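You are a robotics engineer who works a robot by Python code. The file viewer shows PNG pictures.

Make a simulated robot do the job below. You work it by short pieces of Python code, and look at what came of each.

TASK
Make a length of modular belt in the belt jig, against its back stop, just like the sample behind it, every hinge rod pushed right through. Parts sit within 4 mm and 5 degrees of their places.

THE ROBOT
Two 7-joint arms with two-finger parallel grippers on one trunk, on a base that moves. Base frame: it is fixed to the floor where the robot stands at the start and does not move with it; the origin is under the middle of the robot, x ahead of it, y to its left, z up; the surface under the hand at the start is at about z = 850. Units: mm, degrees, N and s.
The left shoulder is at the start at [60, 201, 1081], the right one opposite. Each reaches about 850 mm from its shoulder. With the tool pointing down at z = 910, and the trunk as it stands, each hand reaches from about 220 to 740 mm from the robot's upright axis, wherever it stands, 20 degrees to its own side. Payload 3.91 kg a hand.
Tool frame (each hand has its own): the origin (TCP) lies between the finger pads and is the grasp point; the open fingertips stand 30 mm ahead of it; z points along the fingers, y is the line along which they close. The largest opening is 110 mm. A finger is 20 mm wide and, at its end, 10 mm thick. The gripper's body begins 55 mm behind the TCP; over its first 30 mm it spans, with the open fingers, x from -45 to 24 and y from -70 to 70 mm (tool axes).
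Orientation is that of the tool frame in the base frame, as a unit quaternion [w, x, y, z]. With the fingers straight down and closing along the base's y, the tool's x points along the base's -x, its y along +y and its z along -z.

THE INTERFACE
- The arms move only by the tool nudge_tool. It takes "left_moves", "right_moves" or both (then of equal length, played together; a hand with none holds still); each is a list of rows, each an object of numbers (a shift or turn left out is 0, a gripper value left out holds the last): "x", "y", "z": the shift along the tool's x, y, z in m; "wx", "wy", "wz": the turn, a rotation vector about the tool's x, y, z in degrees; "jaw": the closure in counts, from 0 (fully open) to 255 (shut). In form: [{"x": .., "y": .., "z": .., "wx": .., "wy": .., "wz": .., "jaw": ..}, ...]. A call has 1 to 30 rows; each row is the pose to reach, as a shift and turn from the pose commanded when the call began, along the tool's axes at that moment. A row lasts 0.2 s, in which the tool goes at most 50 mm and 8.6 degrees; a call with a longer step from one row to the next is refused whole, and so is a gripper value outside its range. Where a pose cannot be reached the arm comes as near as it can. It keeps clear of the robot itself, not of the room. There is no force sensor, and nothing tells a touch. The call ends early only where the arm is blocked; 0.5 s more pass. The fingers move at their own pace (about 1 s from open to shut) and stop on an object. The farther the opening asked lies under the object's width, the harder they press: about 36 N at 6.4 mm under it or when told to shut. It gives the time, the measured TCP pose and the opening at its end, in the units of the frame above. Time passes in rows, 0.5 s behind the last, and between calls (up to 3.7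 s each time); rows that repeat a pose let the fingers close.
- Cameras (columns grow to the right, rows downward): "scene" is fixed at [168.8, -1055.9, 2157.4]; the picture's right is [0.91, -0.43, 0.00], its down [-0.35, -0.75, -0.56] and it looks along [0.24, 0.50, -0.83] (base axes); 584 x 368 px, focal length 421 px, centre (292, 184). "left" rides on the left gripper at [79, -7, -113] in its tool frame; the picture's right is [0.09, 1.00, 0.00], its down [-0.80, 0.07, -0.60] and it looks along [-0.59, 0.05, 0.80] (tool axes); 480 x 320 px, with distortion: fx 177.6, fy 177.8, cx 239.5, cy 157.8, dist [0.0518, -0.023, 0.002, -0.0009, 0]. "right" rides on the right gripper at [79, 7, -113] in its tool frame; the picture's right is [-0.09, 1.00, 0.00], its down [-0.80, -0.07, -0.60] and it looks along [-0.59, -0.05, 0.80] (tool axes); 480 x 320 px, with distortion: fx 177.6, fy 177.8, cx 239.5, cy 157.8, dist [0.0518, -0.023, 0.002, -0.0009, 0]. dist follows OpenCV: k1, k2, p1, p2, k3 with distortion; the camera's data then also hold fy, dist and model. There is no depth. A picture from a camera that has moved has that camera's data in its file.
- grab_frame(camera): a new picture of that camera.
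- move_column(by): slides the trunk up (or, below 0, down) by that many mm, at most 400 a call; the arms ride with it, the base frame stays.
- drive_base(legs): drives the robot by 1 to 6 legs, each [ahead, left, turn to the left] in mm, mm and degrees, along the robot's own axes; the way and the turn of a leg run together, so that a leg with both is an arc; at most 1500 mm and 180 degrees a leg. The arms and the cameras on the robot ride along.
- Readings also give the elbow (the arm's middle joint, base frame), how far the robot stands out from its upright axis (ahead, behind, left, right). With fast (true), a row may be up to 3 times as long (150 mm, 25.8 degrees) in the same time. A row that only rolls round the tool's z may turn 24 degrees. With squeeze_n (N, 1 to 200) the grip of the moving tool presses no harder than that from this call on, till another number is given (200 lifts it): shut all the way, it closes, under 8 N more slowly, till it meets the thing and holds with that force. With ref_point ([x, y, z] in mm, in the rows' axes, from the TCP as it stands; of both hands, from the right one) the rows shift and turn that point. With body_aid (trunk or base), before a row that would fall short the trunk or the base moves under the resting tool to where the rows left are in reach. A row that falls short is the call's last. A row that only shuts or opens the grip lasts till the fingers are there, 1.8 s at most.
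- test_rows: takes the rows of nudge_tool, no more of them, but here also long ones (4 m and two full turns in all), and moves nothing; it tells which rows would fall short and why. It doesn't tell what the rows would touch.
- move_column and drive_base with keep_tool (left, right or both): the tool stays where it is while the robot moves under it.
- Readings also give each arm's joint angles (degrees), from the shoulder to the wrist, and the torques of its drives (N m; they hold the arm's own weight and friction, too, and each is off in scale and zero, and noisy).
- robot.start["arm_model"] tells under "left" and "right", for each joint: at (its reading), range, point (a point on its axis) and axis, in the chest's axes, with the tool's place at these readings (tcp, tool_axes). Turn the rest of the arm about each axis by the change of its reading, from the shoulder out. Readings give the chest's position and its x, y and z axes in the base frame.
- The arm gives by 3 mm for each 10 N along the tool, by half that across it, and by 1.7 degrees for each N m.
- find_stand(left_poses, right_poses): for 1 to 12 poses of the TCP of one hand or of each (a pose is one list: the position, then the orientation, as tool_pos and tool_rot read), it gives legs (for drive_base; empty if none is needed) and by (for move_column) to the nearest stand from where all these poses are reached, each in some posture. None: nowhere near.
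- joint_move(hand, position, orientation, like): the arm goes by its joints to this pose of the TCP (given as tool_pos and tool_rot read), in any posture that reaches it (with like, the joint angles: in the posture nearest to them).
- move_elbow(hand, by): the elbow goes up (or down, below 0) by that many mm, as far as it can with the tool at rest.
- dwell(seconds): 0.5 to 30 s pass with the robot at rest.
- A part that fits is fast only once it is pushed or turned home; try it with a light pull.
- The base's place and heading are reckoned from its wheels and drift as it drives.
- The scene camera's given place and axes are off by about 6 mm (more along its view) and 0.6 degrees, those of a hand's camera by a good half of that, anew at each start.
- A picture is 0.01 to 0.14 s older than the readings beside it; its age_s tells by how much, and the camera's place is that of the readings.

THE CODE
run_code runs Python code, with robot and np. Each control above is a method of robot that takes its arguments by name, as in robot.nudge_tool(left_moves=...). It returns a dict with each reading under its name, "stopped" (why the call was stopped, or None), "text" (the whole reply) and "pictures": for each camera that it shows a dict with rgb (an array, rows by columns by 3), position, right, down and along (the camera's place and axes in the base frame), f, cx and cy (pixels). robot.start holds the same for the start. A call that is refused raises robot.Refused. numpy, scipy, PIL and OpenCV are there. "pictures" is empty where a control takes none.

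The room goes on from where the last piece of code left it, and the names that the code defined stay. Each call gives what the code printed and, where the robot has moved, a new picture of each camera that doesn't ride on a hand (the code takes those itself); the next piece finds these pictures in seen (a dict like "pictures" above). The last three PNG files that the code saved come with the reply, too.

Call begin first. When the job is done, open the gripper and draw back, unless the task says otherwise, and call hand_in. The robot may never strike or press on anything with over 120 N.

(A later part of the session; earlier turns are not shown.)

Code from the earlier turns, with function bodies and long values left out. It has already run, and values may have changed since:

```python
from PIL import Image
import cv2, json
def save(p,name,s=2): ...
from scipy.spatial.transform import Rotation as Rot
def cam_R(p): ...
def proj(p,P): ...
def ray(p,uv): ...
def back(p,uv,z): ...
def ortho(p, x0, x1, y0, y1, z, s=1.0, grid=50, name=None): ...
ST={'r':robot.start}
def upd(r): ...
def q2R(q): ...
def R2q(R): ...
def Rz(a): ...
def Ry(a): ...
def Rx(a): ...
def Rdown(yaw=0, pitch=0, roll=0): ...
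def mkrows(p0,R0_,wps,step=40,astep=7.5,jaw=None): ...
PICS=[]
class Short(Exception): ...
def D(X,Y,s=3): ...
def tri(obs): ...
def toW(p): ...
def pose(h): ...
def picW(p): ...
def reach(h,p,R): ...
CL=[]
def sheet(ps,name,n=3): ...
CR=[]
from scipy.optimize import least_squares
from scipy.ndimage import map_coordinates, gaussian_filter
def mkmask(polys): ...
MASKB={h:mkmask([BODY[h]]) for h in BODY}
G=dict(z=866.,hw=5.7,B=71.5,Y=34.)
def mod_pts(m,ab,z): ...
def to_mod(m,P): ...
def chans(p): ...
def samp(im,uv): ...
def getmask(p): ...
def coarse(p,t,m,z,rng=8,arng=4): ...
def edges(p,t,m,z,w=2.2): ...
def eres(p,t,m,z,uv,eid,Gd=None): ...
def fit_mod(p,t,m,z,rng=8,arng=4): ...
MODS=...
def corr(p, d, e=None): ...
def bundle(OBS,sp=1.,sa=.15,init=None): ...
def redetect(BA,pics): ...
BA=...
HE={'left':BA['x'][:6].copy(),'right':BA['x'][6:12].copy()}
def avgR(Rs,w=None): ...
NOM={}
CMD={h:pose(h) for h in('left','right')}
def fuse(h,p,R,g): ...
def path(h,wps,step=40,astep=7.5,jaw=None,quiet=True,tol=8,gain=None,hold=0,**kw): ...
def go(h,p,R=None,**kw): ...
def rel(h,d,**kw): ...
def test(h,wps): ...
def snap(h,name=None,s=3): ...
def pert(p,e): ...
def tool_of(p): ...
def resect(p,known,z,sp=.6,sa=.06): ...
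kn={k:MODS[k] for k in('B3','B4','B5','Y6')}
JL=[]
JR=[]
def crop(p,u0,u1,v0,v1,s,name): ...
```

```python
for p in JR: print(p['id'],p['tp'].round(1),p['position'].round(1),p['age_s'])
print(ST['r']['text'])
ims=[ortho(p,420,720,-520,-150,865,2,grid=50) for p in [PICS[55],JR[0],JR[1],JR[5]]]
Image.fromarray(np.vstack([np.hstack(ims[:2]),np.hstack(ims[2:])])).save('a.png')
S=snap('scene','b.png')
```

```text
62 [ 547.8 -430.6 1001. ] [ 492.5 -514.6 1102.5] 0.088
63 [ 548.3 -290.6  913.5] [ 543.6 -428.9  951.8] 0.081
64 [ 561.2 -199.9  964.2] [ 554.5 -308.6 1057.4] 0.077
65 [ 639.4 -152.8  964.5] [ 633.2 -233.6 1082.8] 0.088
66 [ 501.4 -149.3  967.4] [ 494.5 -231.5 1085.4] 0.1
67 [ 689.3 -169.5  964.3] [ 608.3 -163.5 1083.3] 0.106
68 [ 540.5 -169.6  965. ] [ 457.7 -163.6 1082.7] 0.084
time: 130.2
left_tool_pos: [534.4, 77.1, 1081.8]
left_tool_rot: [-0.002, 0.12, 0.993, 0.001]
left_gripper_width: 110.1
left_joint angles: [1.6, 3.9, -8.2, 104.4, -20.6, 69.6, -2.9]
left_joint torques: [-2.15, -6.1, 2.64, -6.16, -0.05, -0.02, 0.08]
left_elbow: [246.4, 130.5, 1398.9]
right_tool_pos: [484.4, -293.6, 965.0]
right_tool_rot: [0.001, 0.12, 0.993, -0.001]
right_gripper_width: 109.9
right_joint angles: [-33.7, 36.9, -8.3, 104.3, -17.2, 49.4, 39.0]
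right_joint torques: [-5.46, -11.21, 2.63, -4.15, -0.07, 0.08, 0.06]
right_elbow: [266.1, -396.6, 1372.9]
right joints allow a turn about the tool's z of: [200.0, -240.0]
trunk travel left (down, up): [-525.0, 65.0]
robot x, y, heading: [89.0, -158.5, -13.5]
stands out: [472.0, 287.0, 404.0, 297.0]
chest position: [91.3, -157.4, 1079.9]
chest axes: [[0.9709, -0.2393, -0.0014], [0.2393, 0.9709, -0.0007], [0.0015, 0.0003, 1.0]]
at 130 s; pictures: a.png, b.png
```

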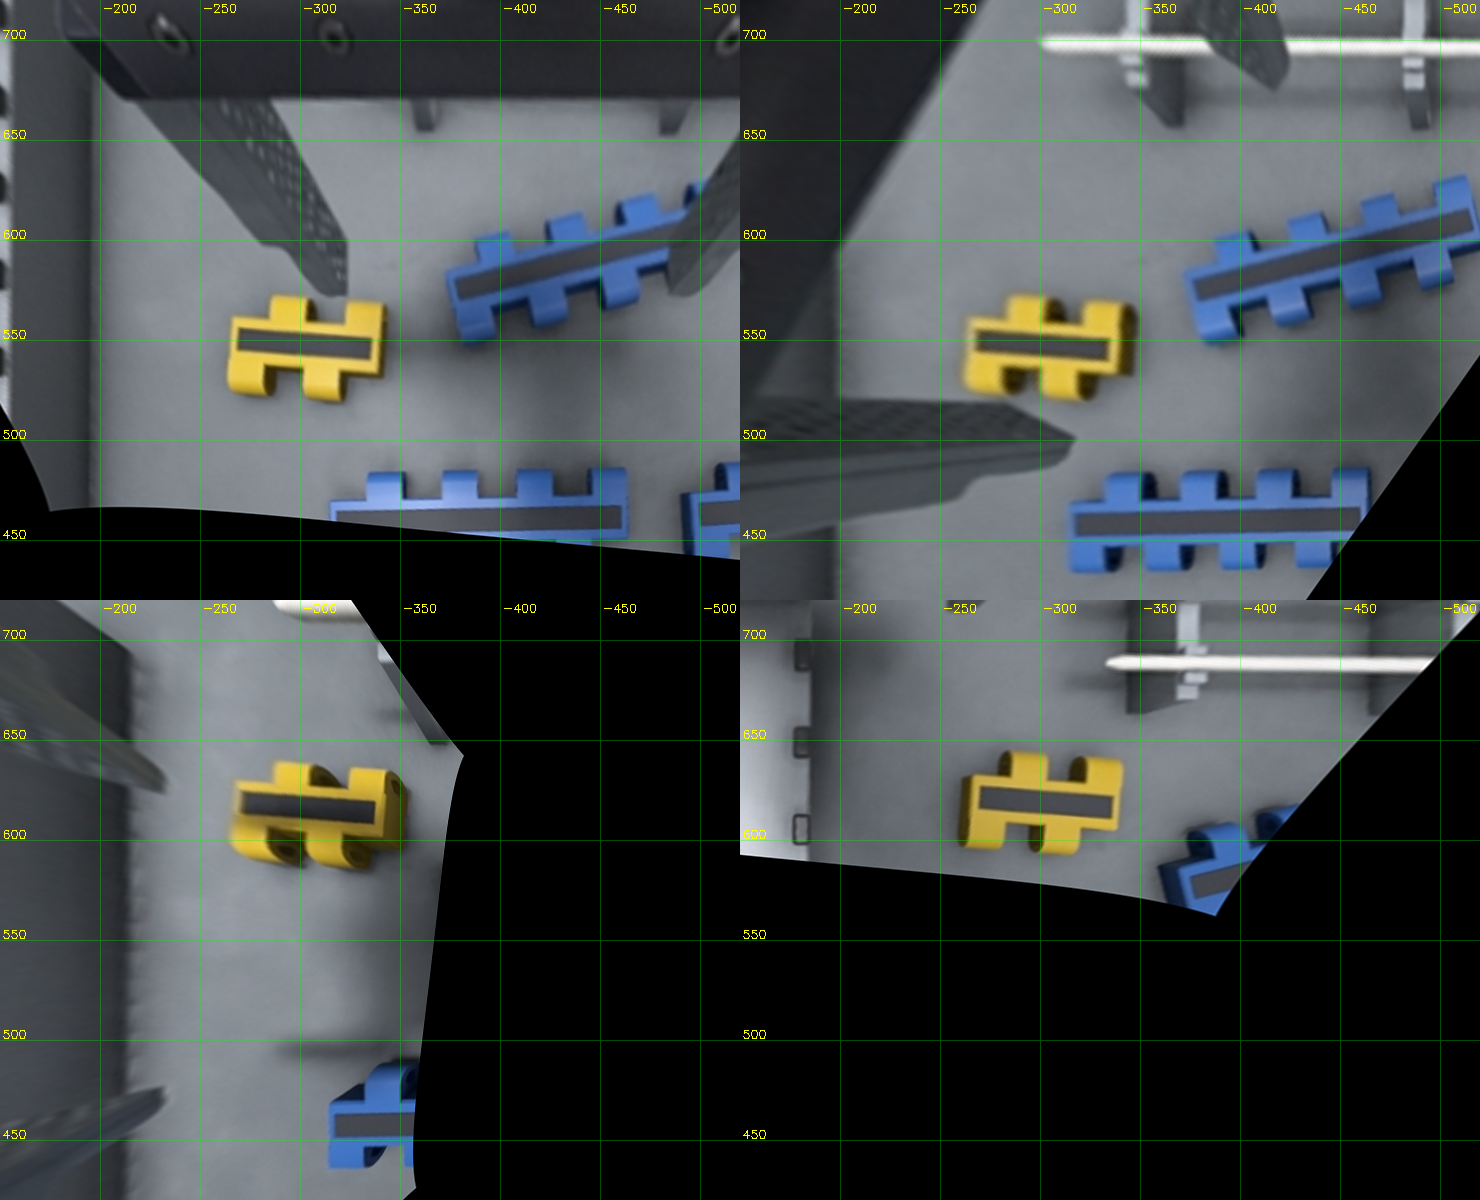

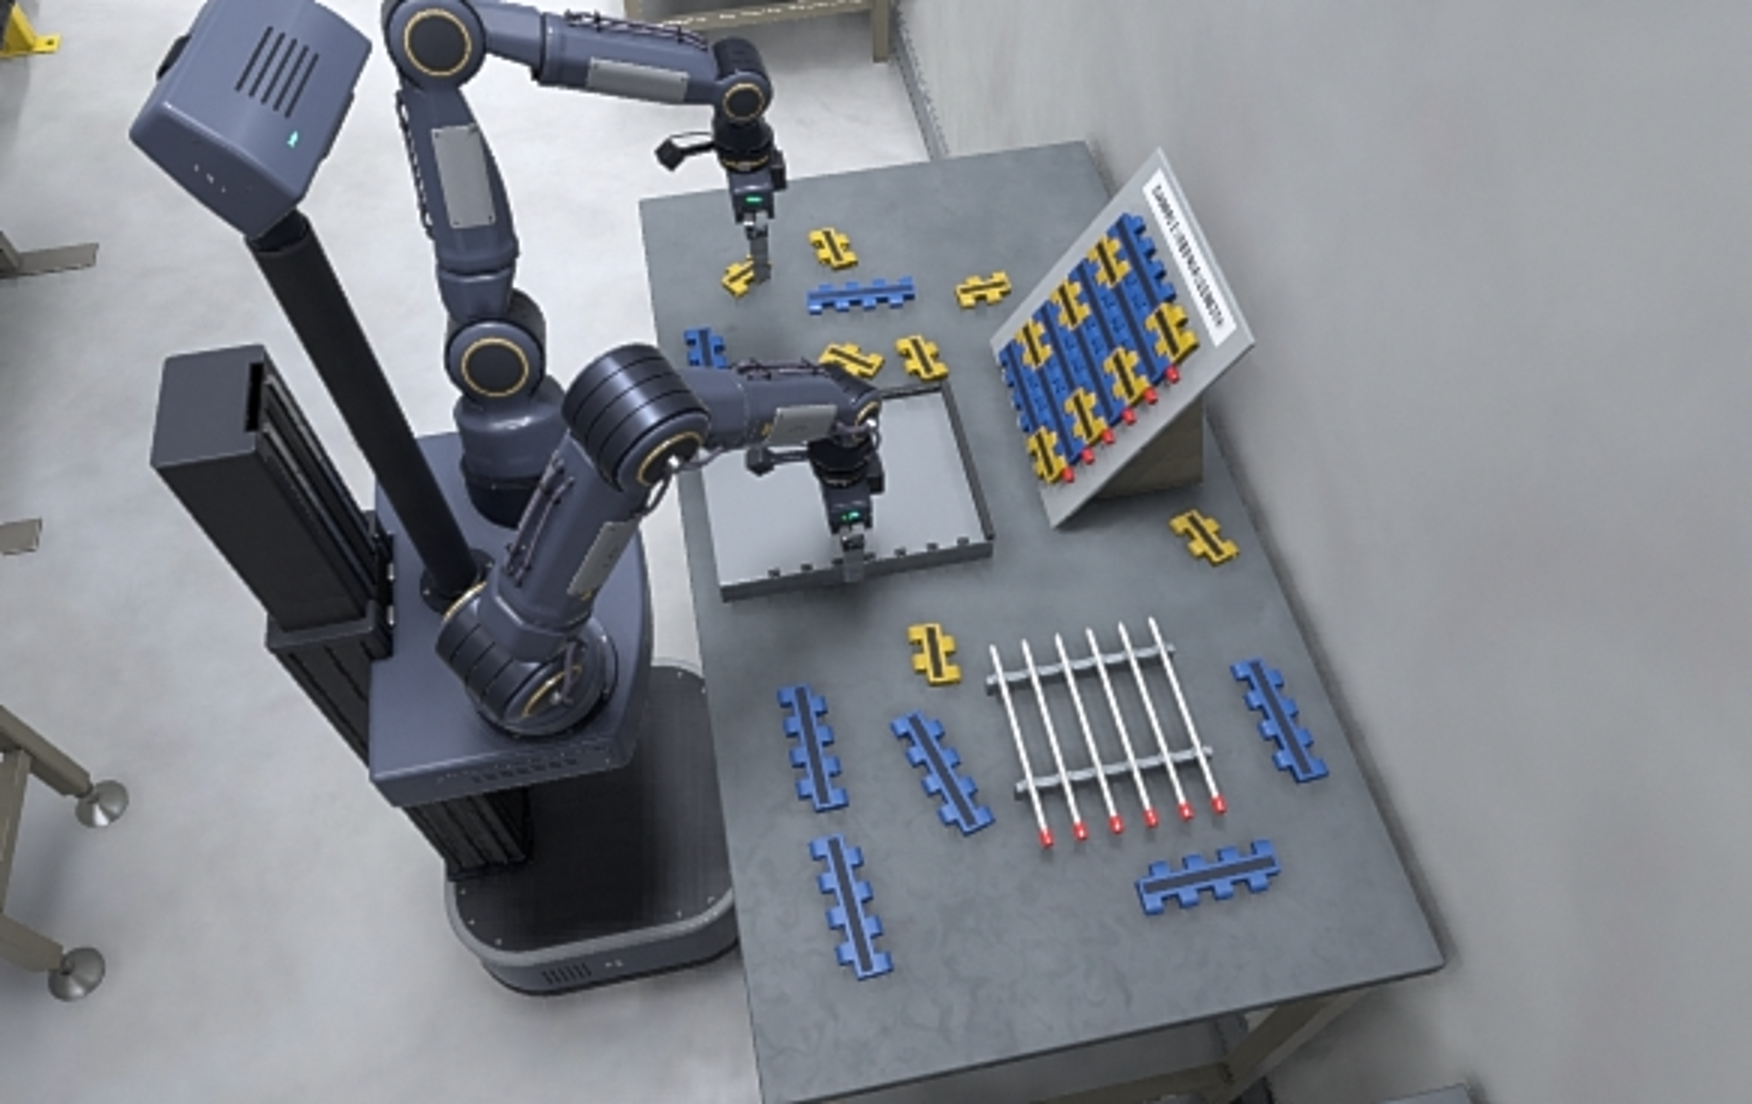

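```python
def plane_view(p,O,ex,ey,W_,H_,s,name=None,grid=5,lab=(0,0)):
    # picture right = ex, up = ey, centred at O
    xs=(np.arange(int(W_*s))+.5)/s-W_/2; ys=H_/2-(np.arange(int(H_*s))+.5)/s
    X,Y=np.meshgrid(xs,ys); P=np.asarray(O,float)+X[...,None]*np.asarray(ex,float)+Y[...,None]*np.asarray(ey,float)
    uv=proj(p,P).astype(np.float32); im=cv2.remap(p['rgb'],uv[...,0],uv[...,1],cv2.INTER_CUBIC)
    if grid:
        ov=im.copy()
        gx=[x for x in np.arange(np.ceil((lab[0]-W_/2)/grid)*grid,lab[0]+W_/2,grid)]; gy=[y for y in np.arange(np.ceil((lab[1]-H_/2)/grid)*grid,lab[1]+H_/2,grid)]
        for x in gx: c=int((x-lab[0]+W_/2)*s); cv2.line(ov,(c,0),(c,im.shape[0]),(0,255,0),1)
        for y in gy: r=int((lab[1]+H_/2-y)*s); cv2.line(ov,(0,r),(im.shape[1],r),(0,255,0),1)
        im=cv2.addWeighted(ov,.25,im,.75,0)
        for x in gx: cv2.putText(im,str(int(x)),(int((x-lab[0]+W_/2)*s)+2,12),0,.38,(255,0,255),1)
        for y in gy: cv2.putText(im,str(int(y)),(2,int((lab[1]+H_/2-y)*s)-2),0,.38,(255,0,255),1)
    if name: Image.fromarray(im).save(name)
    return im
f=fit_mod(JR[5],'Y',(620,-302,-4),G['z']); print(f['m']); MODS['Y6']=f['m']
f1=fit_mod(JR[1],'Y',(616,-302,-4),G['z']); print(f1['m'],f1['n'],f1['ends'])
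m=f1['m']; O=mod_pts(m,np.array([-37.,0]),858.); ex=mod_pts(m,np.array([-37.,1]),858.)-O
a=plane_view(JR[1],O,ex,(0,0,1),70,36,16,lab=(0,858))
Image.fromarray(np.clip((a/255.)**.6*255,0,255).astype(np.uint8)).save('a.png')
ims=[plane_view(p,(555,-184,875),(1,0,0),(0,0,1),390,70,3.8,grid=10,lab=(555,875)) for p in (JR[1],JR[2])]
Image.fromarray(np.vstack(ims)).save('b.png')
ims=[ortho(p,370,740,-210,-150,888,3.2,grid=10) for p in (JR[2],JR[3],JR[4],JR[5],JR[6],JL[1],JL[3])]
Image.fromarray(np.hstack(ims)).save('c.png')
```

```text
[ 618.7634582  -302.95418636   -4.45309985]
[ 616.15452959 -304.10425876   -4.40566605] [31 31  0  7] [-0.10213416767224803, -0.10650142415143637, nan, -0.01572998392139624]
at 130 s; pictures: a.png, b.png, c.png
```

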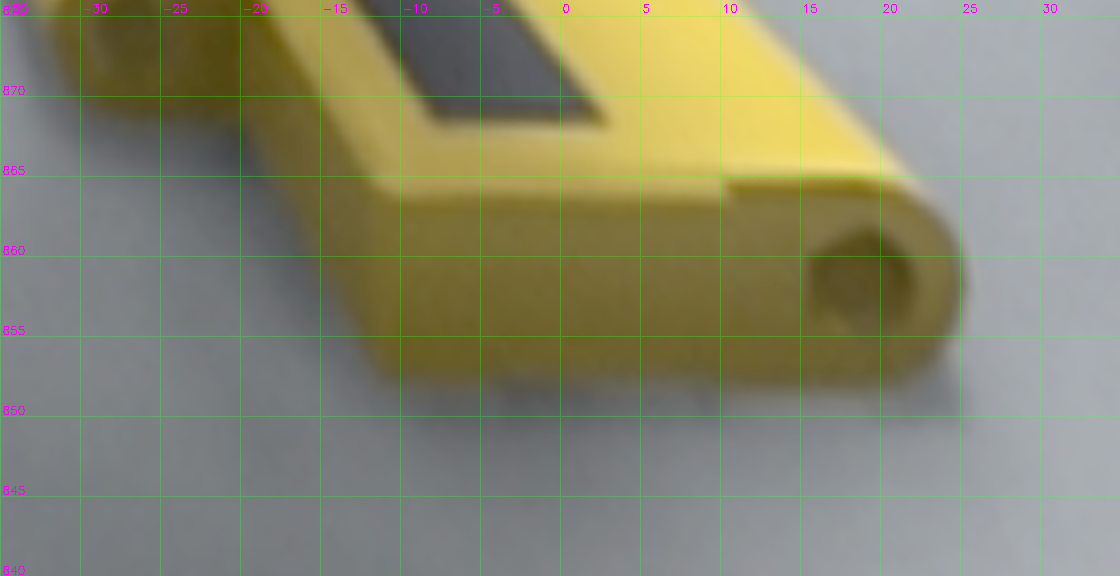

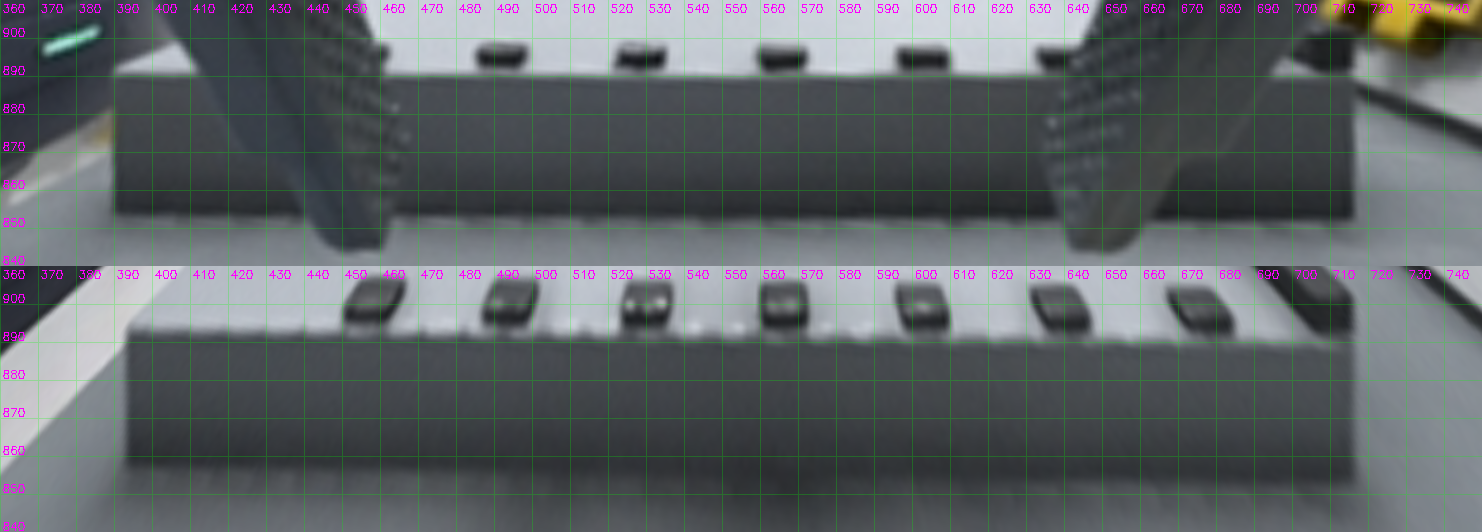

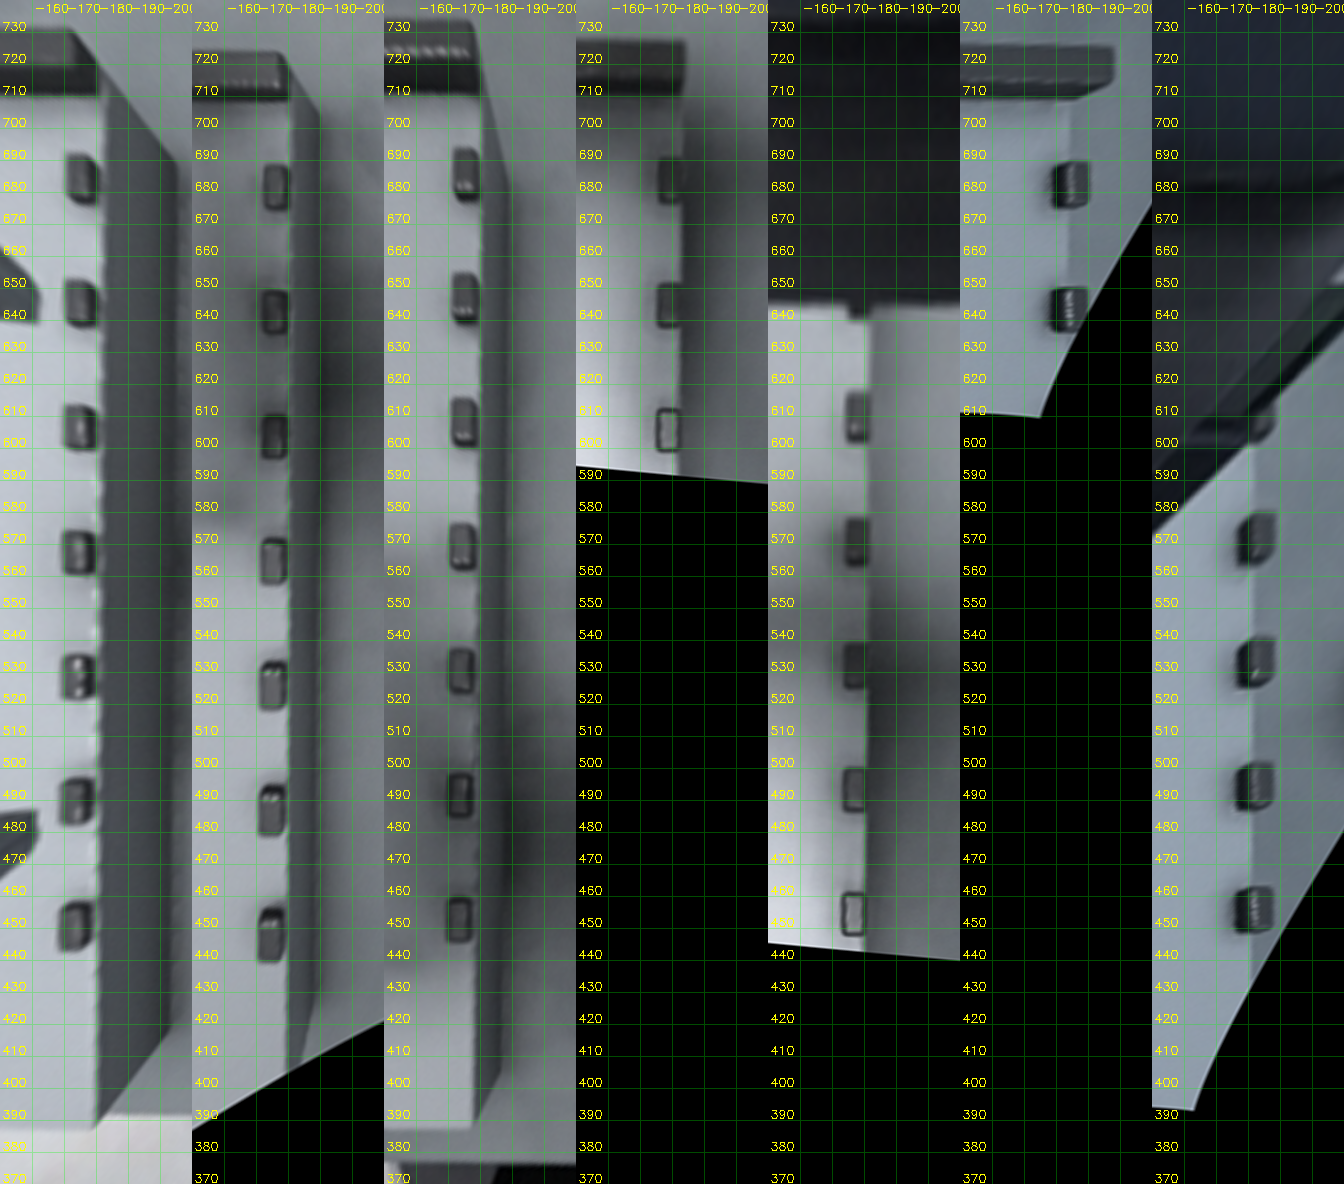

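```python
def cpic(p): 
    h=p['hand']; q=corr(p,HE[h],BA['e'].get(p['id'])); q['ch']=chans(p); return q
def mod_view(p,m,z,W_,H_,s,grid=5):
    O=mod_pts(m,np.array([0.,0]),z); ex=mod_pts(m,np.array([-1.,0]),z)-O; ey=mod_pts(m,np.array([0.,1]),z)-O
    return plane_view(p,O,ex,ey,W_,H_,s,grid=grid)
ims=[mod_view(cpic(CL[1]),MODS['B1'],G['z']-.3,170,60,8),mod_view(cpic(CR[1]),MODS['B3'],G['z']-.3,170,60,8)]
Image.fromarray(np.vstack(ims)).save('a.png')
def line_obs(p,A,B,nrm,w=4,n=40,sign=1,mask=None):
    A=np.asarray(A,float);B=np.asarray(B,float); ts=np.arange(-w,w+.01,.1)
    base=A+(B-A)*np.linspace(0,1,n)[:,None]; uv=proj(p,base[:,None]+np.asarray(nrm,float)*ts[None,:,None])
    mk=getmask(p) if mask is None else mask
    ok=(samp(mk.astype(np.float32),uv)>.99).all(1)&(uv[...,0]>2).all(1)&(uv[...,0]<477).all(1)&(uv[...,1]>2).all(1)
    L=p['rgb'].astype(np.float32).mean(2)
    pr=map_coordinates(L,[uv[...,1],uv[...,0]],order=3,mode='nearest')*sign
    g=np.gradient(gaussian_filter(pr,(0,3),mode='nearest'),axis=1)
    gw=np.clip(g-.6*g.max(1,keepdims=True),0,None); tt=(gw*ts).sum(1)/(gw.sum(1)+1e-9)
    ok&=g.max(1)>.6
    return (base+np.asarray(nrm,float)*tt[:,None])[ok]
kn={k:MODS[k] for k in('B1','B2','Y1','Y2','Y3','Y4')}
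for p in JL:
    q,e,n=resect(p,kn,G['z']); out=[p['id'],n,q['position'].round(0)]
    for A,B,nr in [((420,57,889.5),(700,55,889.5),(0,-1,0)),((710,45,889.5),(708,-165,889.5),(-1,0,0))]:
        P=line_obs(q,A,B,nr)
        if len(P)>5:
            i=1 if nr[1] else 0; k=np.polyfit(P[:,1-i]-(600 if i else -60),P[:,i],1); out+=[('fence' if i else 'stop',len(P),round(k[1],2),round(np.degrees(k[0]),2))]
    print(out)
for p in JR[2:]:
    out=[p['id'],p['position'].round(0)]
    for A,B,nr in [((420,57,889.5),(700,55,889.5),(0,-1,0)),((710,45,889.5),(708,-165,889.5),(-1,0,0))]:
        P=line_obs(p,A,B,nr)
        if len(P)>5:
            i=1 if nr[1] else 0; k=np.polyfit(P[:,1-i]-(600 if i else -60),P[:,i],1); out+=[('fence' if i else 'stop',len(P),round(k[1],2),round(np.degrees(k[0]),2))]
    print(out)
```

```text
[56, 4, array([ 428.,   96., 1170.]), ('fence', 37, np.float64(54.21), np.float64(-0.59))]
[57, 3, array([ 613.,   32., 1087.]), ('fence', 14, np.float64(56.56), np.float64(-0.57)), ('stop', 33, np.float64(707.52), np.float64(0.53))]
[58, 4, array([ 524.,   54., 1079.]), ('fence', 26, np.float64(56.12), np.float64(-0.52))]
[59, 2, array([ 396.,   35., 1078.]), ('fence', 20, np.float64(56.67), np.float64(-0.41))]
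[60, 2, array([ 540.,  -64., 1067.]), ('fence', 18, np.float64(57.96), np.float64(-0.54)), ('stop', 30, np.float64(708.56), np.float64(0.62))]
[61, 3, array([ 596.,  -71., 1069.]), ('fence', 38, np.float64(57.99), np.float64(-0.59)), ('stop', 27, np.float64(707.15), np.float64(0.75))]
[64, array([ 555., -309., 1057.]), ('stop', 8, np.float64(710.35), np.float64(1.04))]
[65, array([ 633., -234., 1083.]), ('stop', 14, np.float64(708.6), np.float64(0.62))]
[66, array([ 494., -232., 1085.]), ('stop', 22, np.float64(710.5), np.float64(0.89))]
[67, array([ 608., -163., 1083.]), ('fence', 7, np.float64(56.41), np.float64(0.7)), ('stop', 34, np.float64(710.36), np.float64(0.48))]
[68, array([ 458., -164., 1083.]), ('fence', 27, np.float64(57.21), np.float64(-0.38))]
at 130 s; pictures: a.png
```

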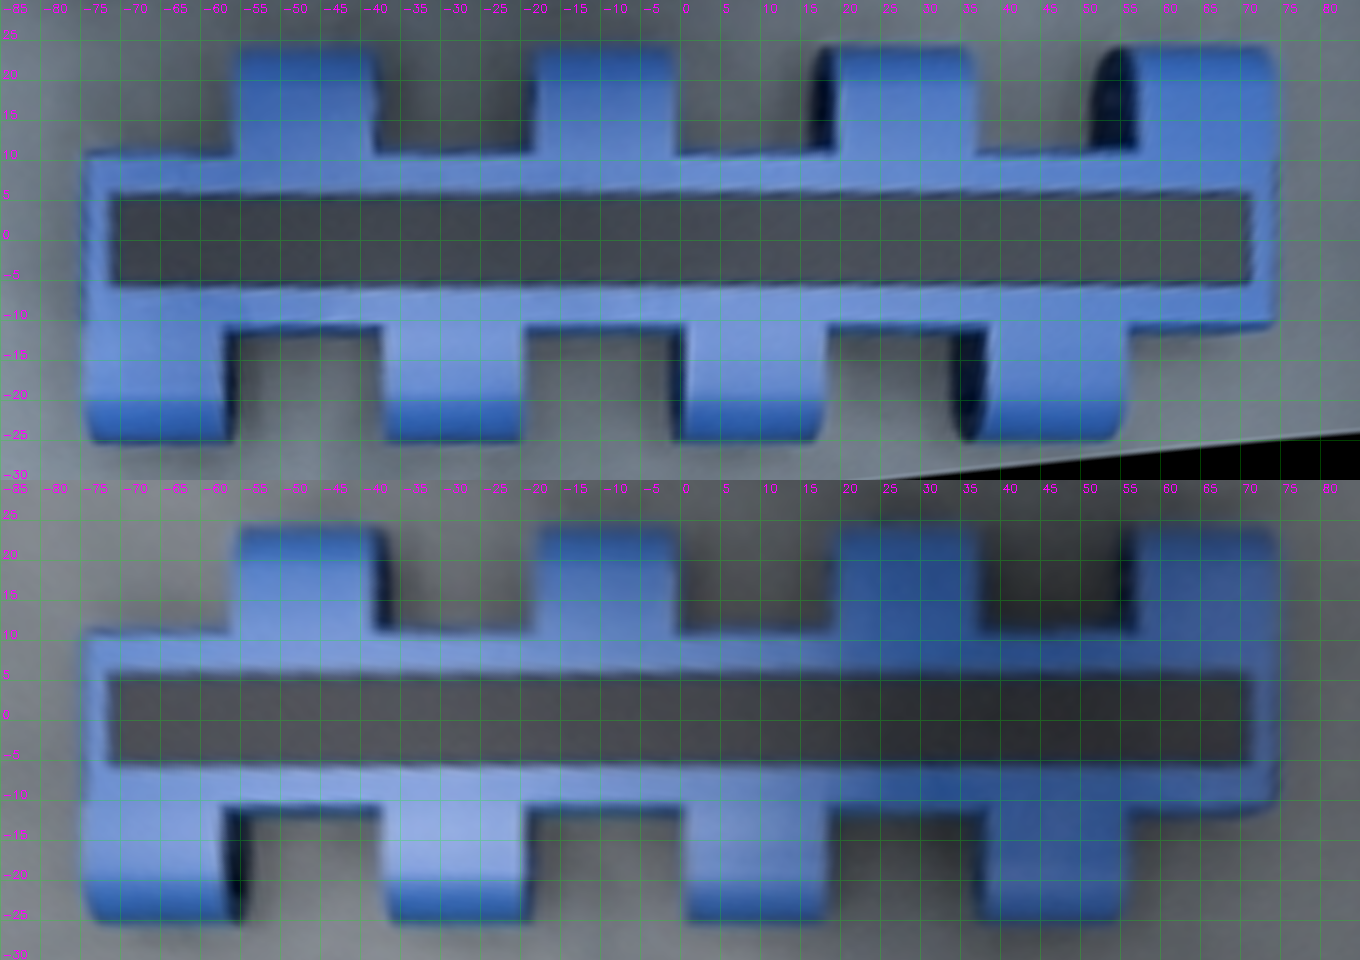

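```python
q,e,n=resect(JL[4],kn,G['z'])
a=ortho(q,530,730,30,80,889.7,6,grid=5); b=ortho(q,530,730,-200,-150,889.7,6,grid=5)
q2=JR[5]
c=ortho(q2,530,730,30,80,889.7,6,grid=5); d=ortho(q2,530,730,-200,-150,889.7,6,grid=5)
Image.fromarray(np.hstack([a,b,c,d])).save('a.png')
```

```text
at 130 s; pictures: a.png
```

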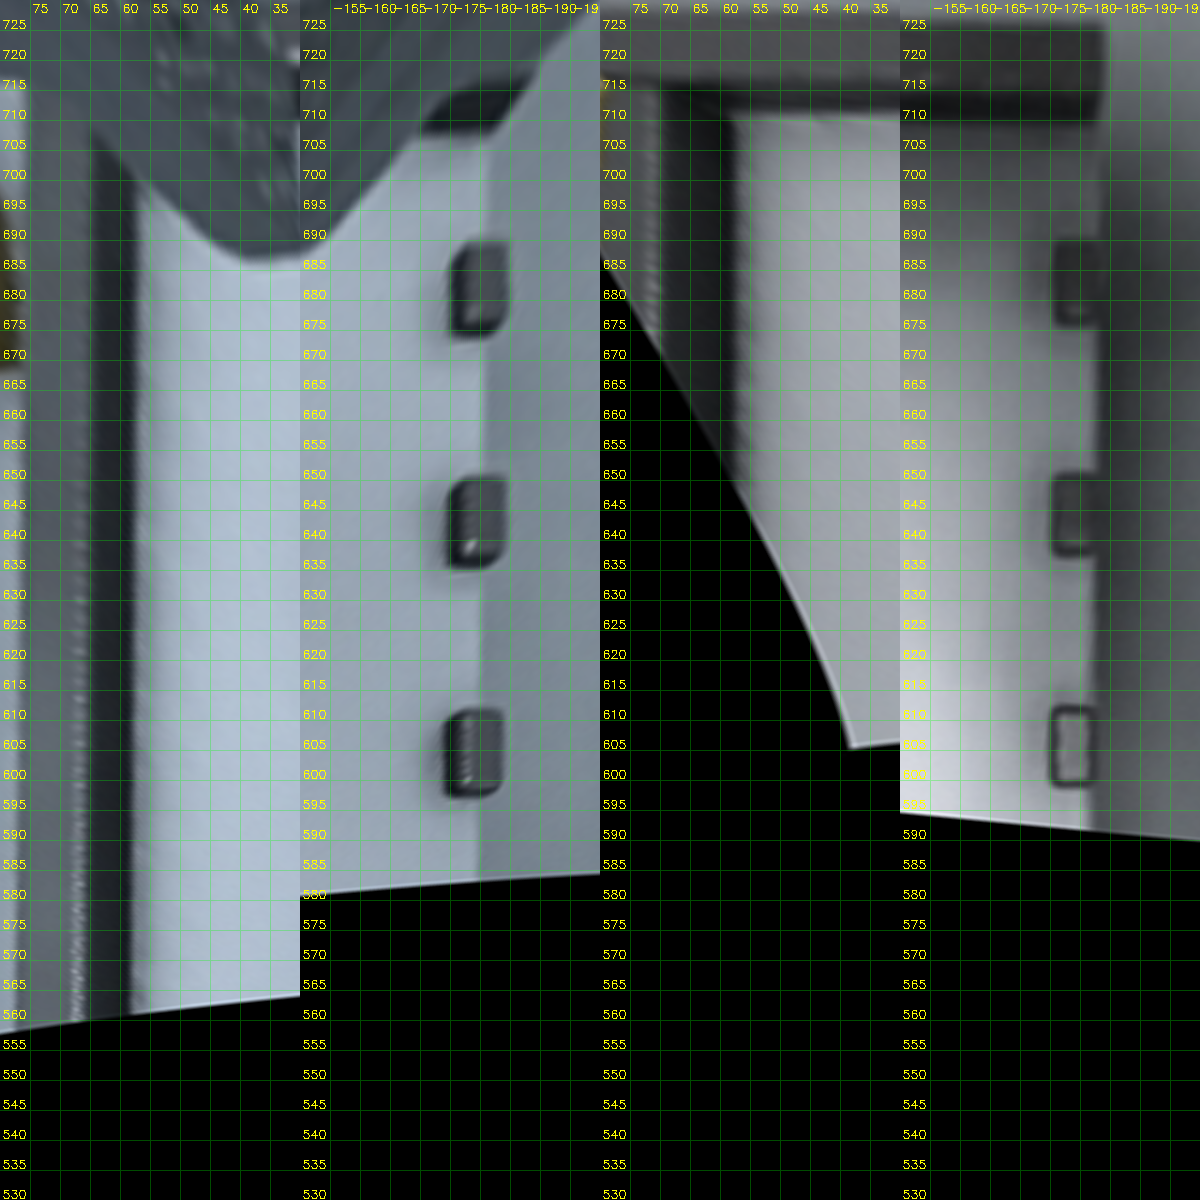

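```python
def J(w): return int(round(255*(1-w/110.)))
def jaw(h,w,**kw):
    r=upd(robot.nudge_tool(**{h+'_moves':[dict(jaw=J(w))]},**kw)); return r[h+'_gripper_width']
SL=18.85; ZT=852.3; ZJ=889.7; TH=G['z']-ZT
go('right',[500,-430,1050],Rdown(0,0))
def grip_pose(m,a=-SL/2,b=-22.5,z=0): return mod_pts(m,np.array([a,b]),z)
m=MODS['B1']
go('left',grip_pose(m,z=960),Rdown(m[2]))
p0=snap('left')
print(jaw('left',27))
go('left',grip_pose(m,z=915),Rdown(m[2]),quiet=False)
p=snap('left','a.png')
def mark(p,pts,name,box=(130,350,20,200),s=6):
    u0,u1,v0,v1=box
    im=np.array(Image.fromarray(p['rgb'][v0:v1,u0:u1]).resize(((u1-u0)*s,(v1-v0)*s),Image.BICUBIC))
    for P in pts:
        uv=(proj(p,np.array(P))-[u0,v0]+.5)*s
        cv2.polylines(im,[uv.round().astype(np.int32)],False,(255,0,0),1)
    Image.fromarray(np.rot90(im,2)).save(name)
def finger_lines(p):
    tp,tR=tool_of(p); w=p['w']/2; out=[]
    for sg in(-1,1):
        out.append([tp+tR@np.array(x) for x in[(10,sg*w,-20),(10,sg*w,30),(-10,sg*w,30),(-10,sg*w,-20)]])
        out.append([tp+tR@np.array(x) for x in[(10,sg*w,30),(10,sg*(w+10),30),(10,sg*(w+10),15)]])
    return out
mark(p,finger_lines(p),'b.png')
```

```text
27.0
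left at [396.5 174.2 912.7] err [-0.1  1.7 -2.3] [ 0.    0.   -0.15] w 27.0 stop None
at 135 s; pictures: scene, a.png, b.png
```

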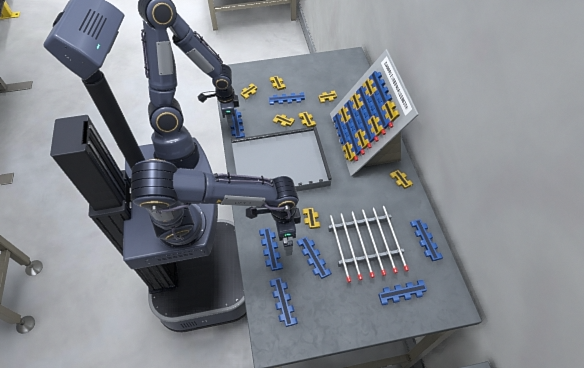

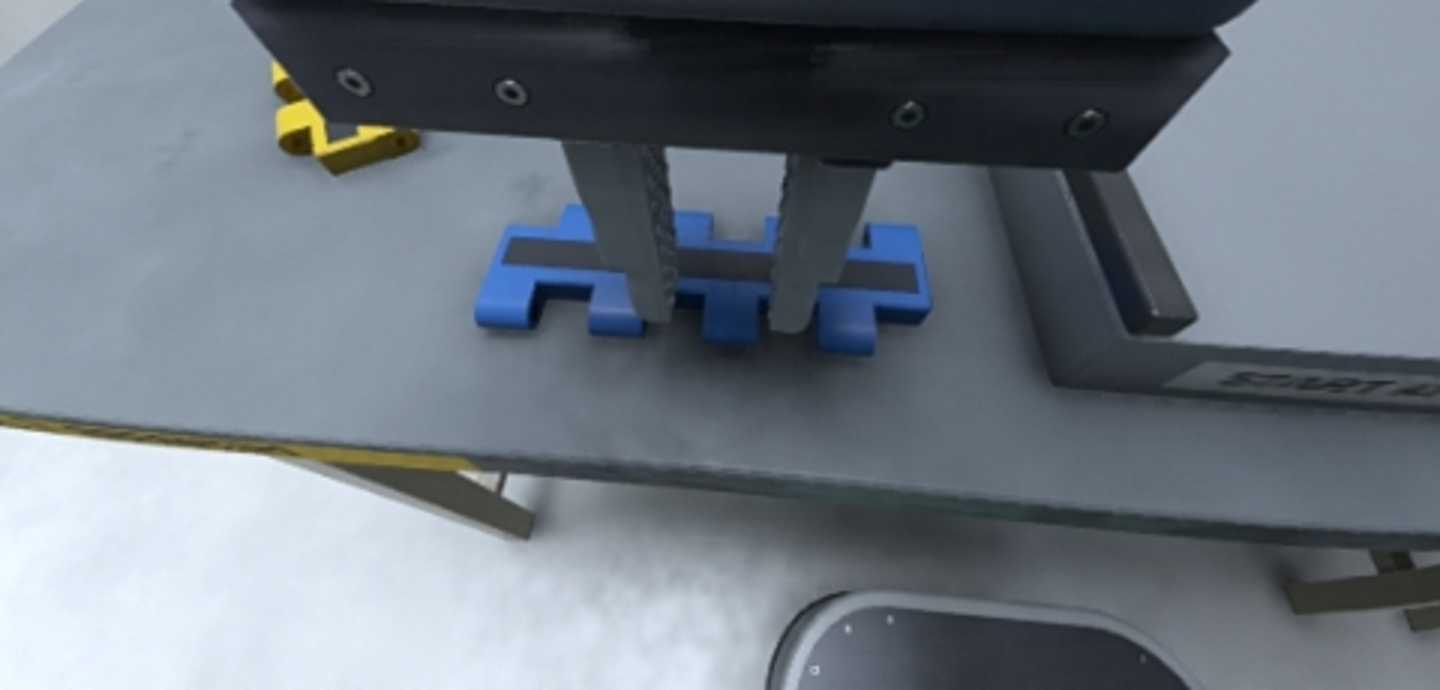

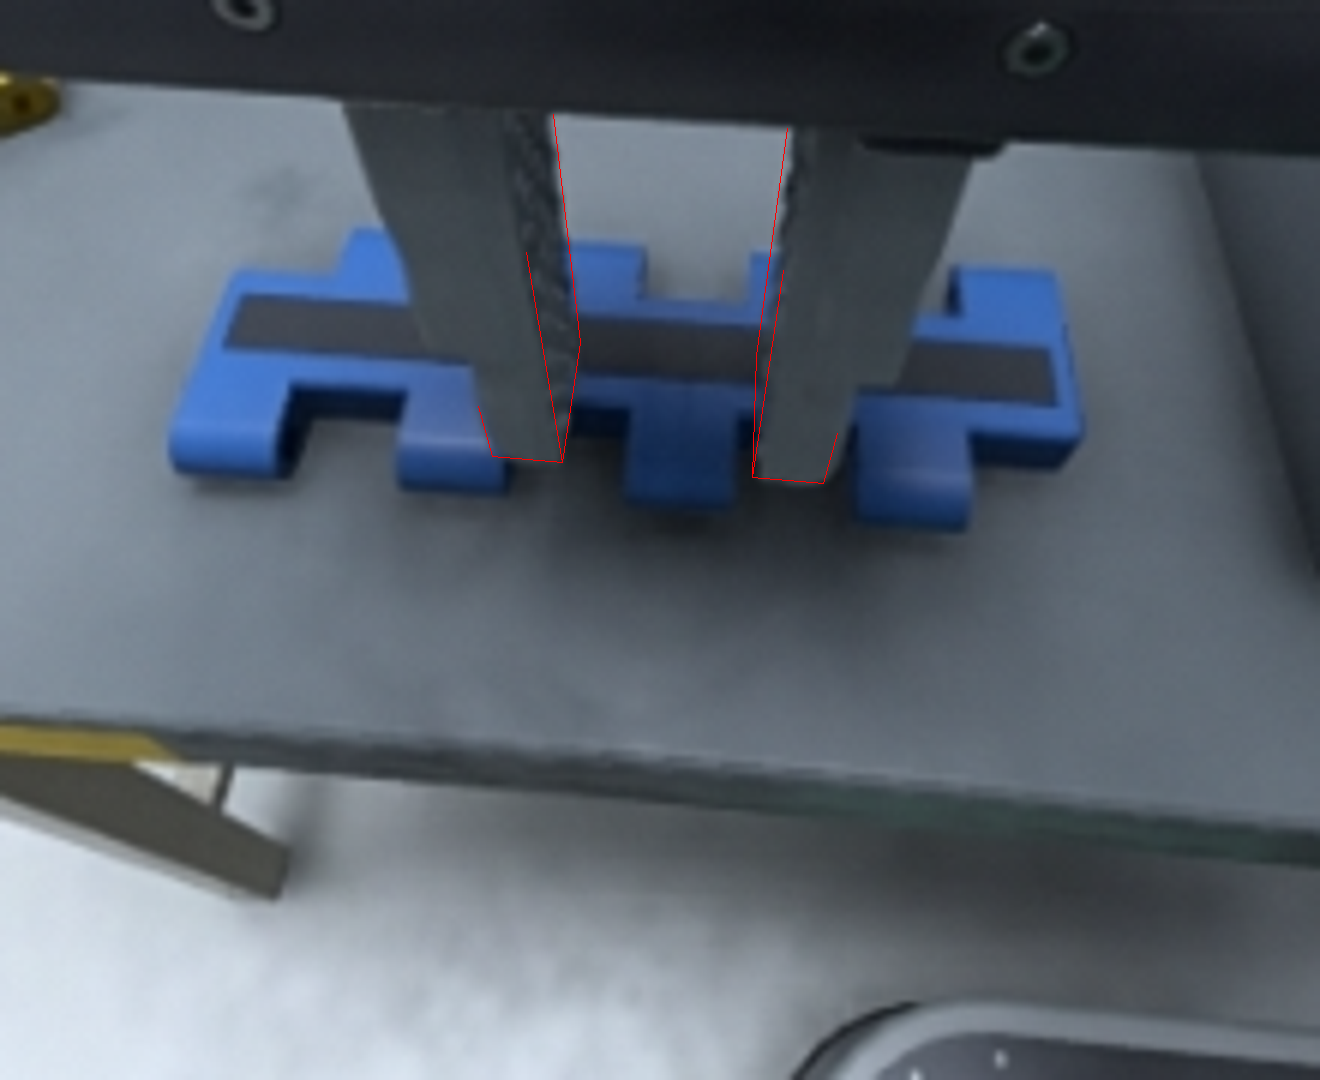

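```python
def fmask(p):
    tp,tR=tool_of(p); w=p['w']/2; m=MASKB[p['hand']].copy(); f=np.zeros_like(m)
    for sg in(-1,1):
        for (z0,z1,t0,t1) in[(30.5,12,10.5,12),(16,-55,17,22)]:
            P=[tp+tR@np.array((x,sg*y,z)) for x in(-10.5,10.5) for (z,t) in((z0,t0),(z1,t1)) for y in(w-.3,w+t)]
            cv2.fillConvexPoly(f,cv2.convexHull(proj(p,np.array(P)).round().astype(np.int32)),1)
    f=cv2.dilate(f,np.ones((3,3),np.uint8)); m[f>0]=0
    return m
def look(h,name=None):
    p=snap(h,name); p['mask']=fmask(p); chans(p); return p
def yaw_of(tR): return np.degrees(np.arctan2(-tR[0,1],tR[1,1]))
def servo(h,p,tgt,R=None,**kw):
    # move so that the tool, as seen in picture p, gets to tgt
    tp,tR=tool_of(p); c,cR=p['cmd']
    return go(h,c+np.asarray(tgt)-tp, cR if R is None else R@tR.T@cR, gain=0,**kw)
def fit_z(p,t,m,z,rng=3,arng=1):
    f=fit_mod(p,t,m,z,rng,arng)
    if f is None: return None
    f['z']=z
    if min(f['n'])>=3:
        Gd=dict(G); Gd['hw']=(5.96 if t=='B' else 5.75)
        x=least_squares(lambda x:np.r_[eres(p,t,x[:3],x[3],f['uv'],f['eid'],Gd)/np.where(f['eid']<2,.6,.3),(x[3]-z)/1.5],np.r_[f['m'],z]).x
        f['mz']=x
    return f
p=look('left'); f=fit_z(p,'B',MODS['B1'],G['z']); print(f['m'],f['n'],f.get('mz'),tool_of(p)[0])
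m=f['m']
servo('left',p,grip_pose(m,z=ZT+30+2.0),Rdown(m[2]),quiet=False,step=15)
p=look('left'); f=fit_z(p,'B',m,G['z']); print(f['m'],f['n'],f.get('mz'),tool_of(p)[0],to_mod(f['m'],tool_of(p)[0]))
mark(p,finger_lines(p),'b.png')
```

```text
[416.69714089 180.2875128   -0.57288406] [26 34  7  7] [417.15620698 180.34331112  -0.57398095 864.32252162] [395.64614495 173.87044201 913.15136406]
left at [395.  169.1 884.6] err [-0.1 -0.7 -1.5] [ 0.    0.02 -0.46] w 27.0 stop None
[416.51996519 179.67036211  -0.64215964] [25 30  7  7] [417.15009459 179.7700503   -0.64727474 864.23214495] [394.36465679 169.93616711 884.25916562] [ -9.9818907  -22.04482027]
at 136 s; pictures: scene, b.png
```

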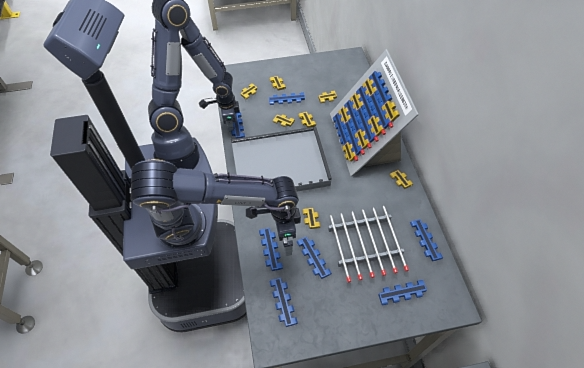

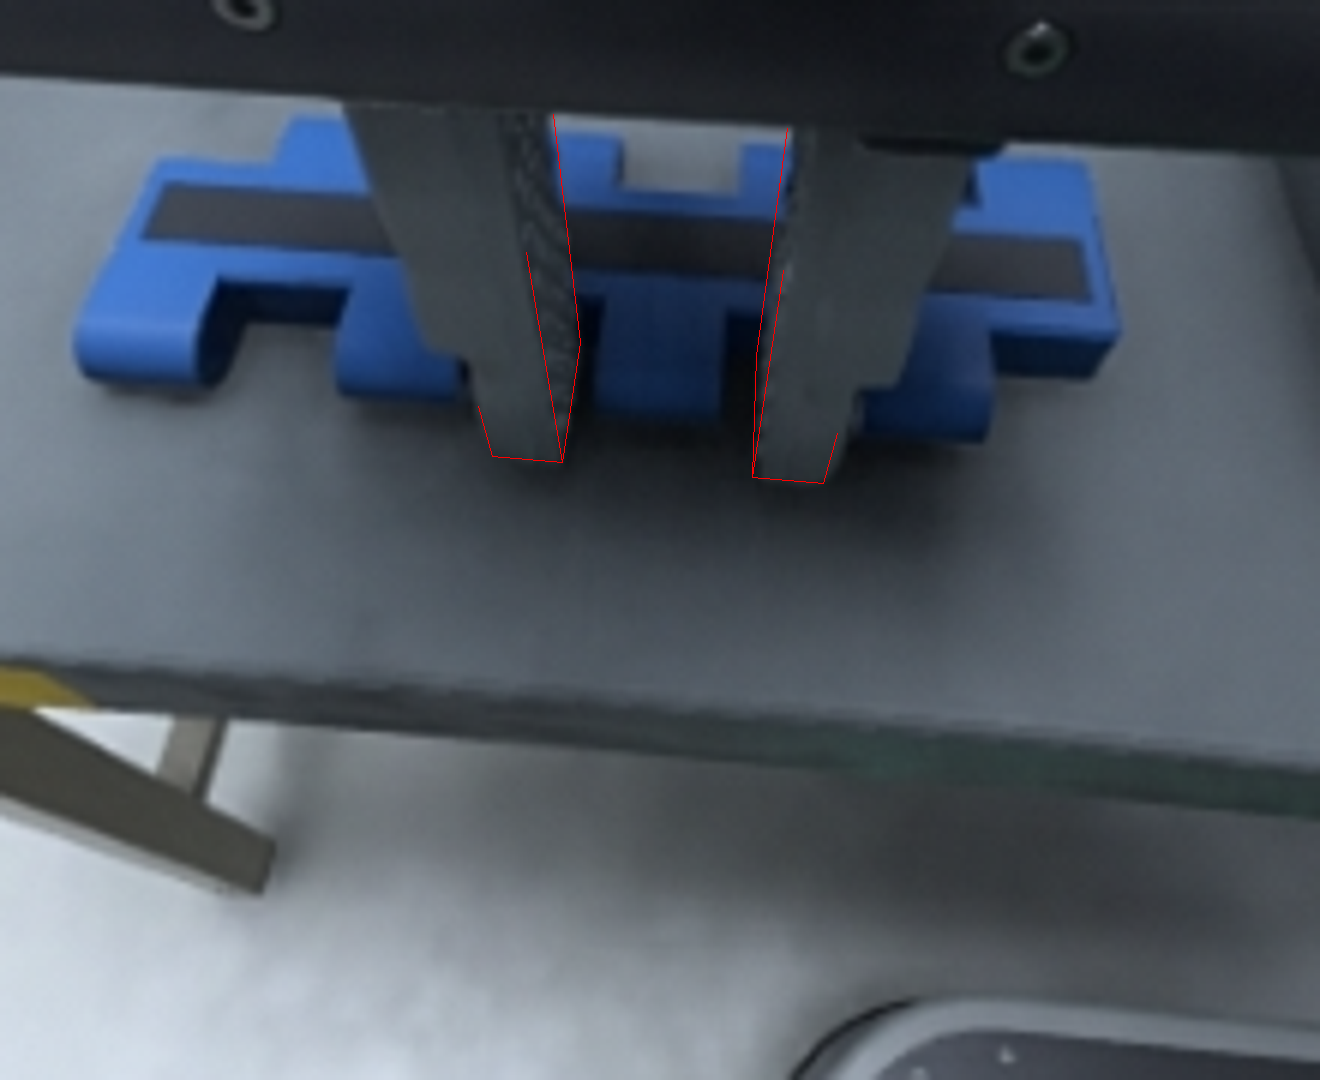

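```python
rel('left',(0,0.4,-1))
print(jaw('left',0))
p=look('left'); f=fit_z(p,'B',f['m'],G['z']); tp,tR=tool_of(p); print(f['m'],f['n'],f.get('mz'),tp,to_mod(f['m'],tp),yaw_of(tR))
def inhand(p,t,ab,dz):
    # ab: tool place in the module's axes; dz: module top below the TCP
    tp,tR=tool_of(p); y=yaw_of(tR); c=mod_pts((tp[0],tp[1],y),-np.asarray(ab,float),0)
    f=fit_z(p,t,(c[0],c[1],y),tp[2]-dz,3,2)
    if f is None: return None
    f['ab']=to_mod(f['m'],tp); f['dy']=f['m'][2]-y; f['dz']=dz
    if 'mz' in f: f['dzz']=tp[2]-f['mz'][3]; f['abz']=to_mod(f['mz'],tp)
    return f
def show(f): print({k:np.round(f[k],2) for k in('m','n','ab','dy','dzz','abz','ends') if k in f})
fh=inhand(p,'B',(-9.4,-22.3),19); show(fh)
rel('left',(0,0,70),step=20)
p=look('left','a.png'); fh=inhand(p,'B',(-9.4,-22.3),19); show(fh); print(p['w'])
```

```text
17.1
[416.70459448 179.9102902   -0.45623095] [28 32  7  7] [417.35441082 180.01179699  -0.46446852 864.19168256] [395.37229886 171.20111765 884.62768605] [ -8.878758   -21.26227125] -0.3880261592067572
{'m': array([416.28, 180.64,  -0.45]), 'n': array([29, 32,  0,  7]), 'ab': array([ -9.6 , -20.83]), 'dy': np.float64(-0.07), 'ends': array([ 0.01, -0.01,   nan,  0.  ])}
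{'m': array([418.63, 180.88,  -0.35]), 'n': array([29, 32,  0,  7]), 'ab': array([ -9.6 , -20.79]), 'dy': np.float64(-0.04), 'ends': array([-0.01, -0.03,   nan, -0.01])}
17.1
at 139 s; pictures: scene, a.png
```

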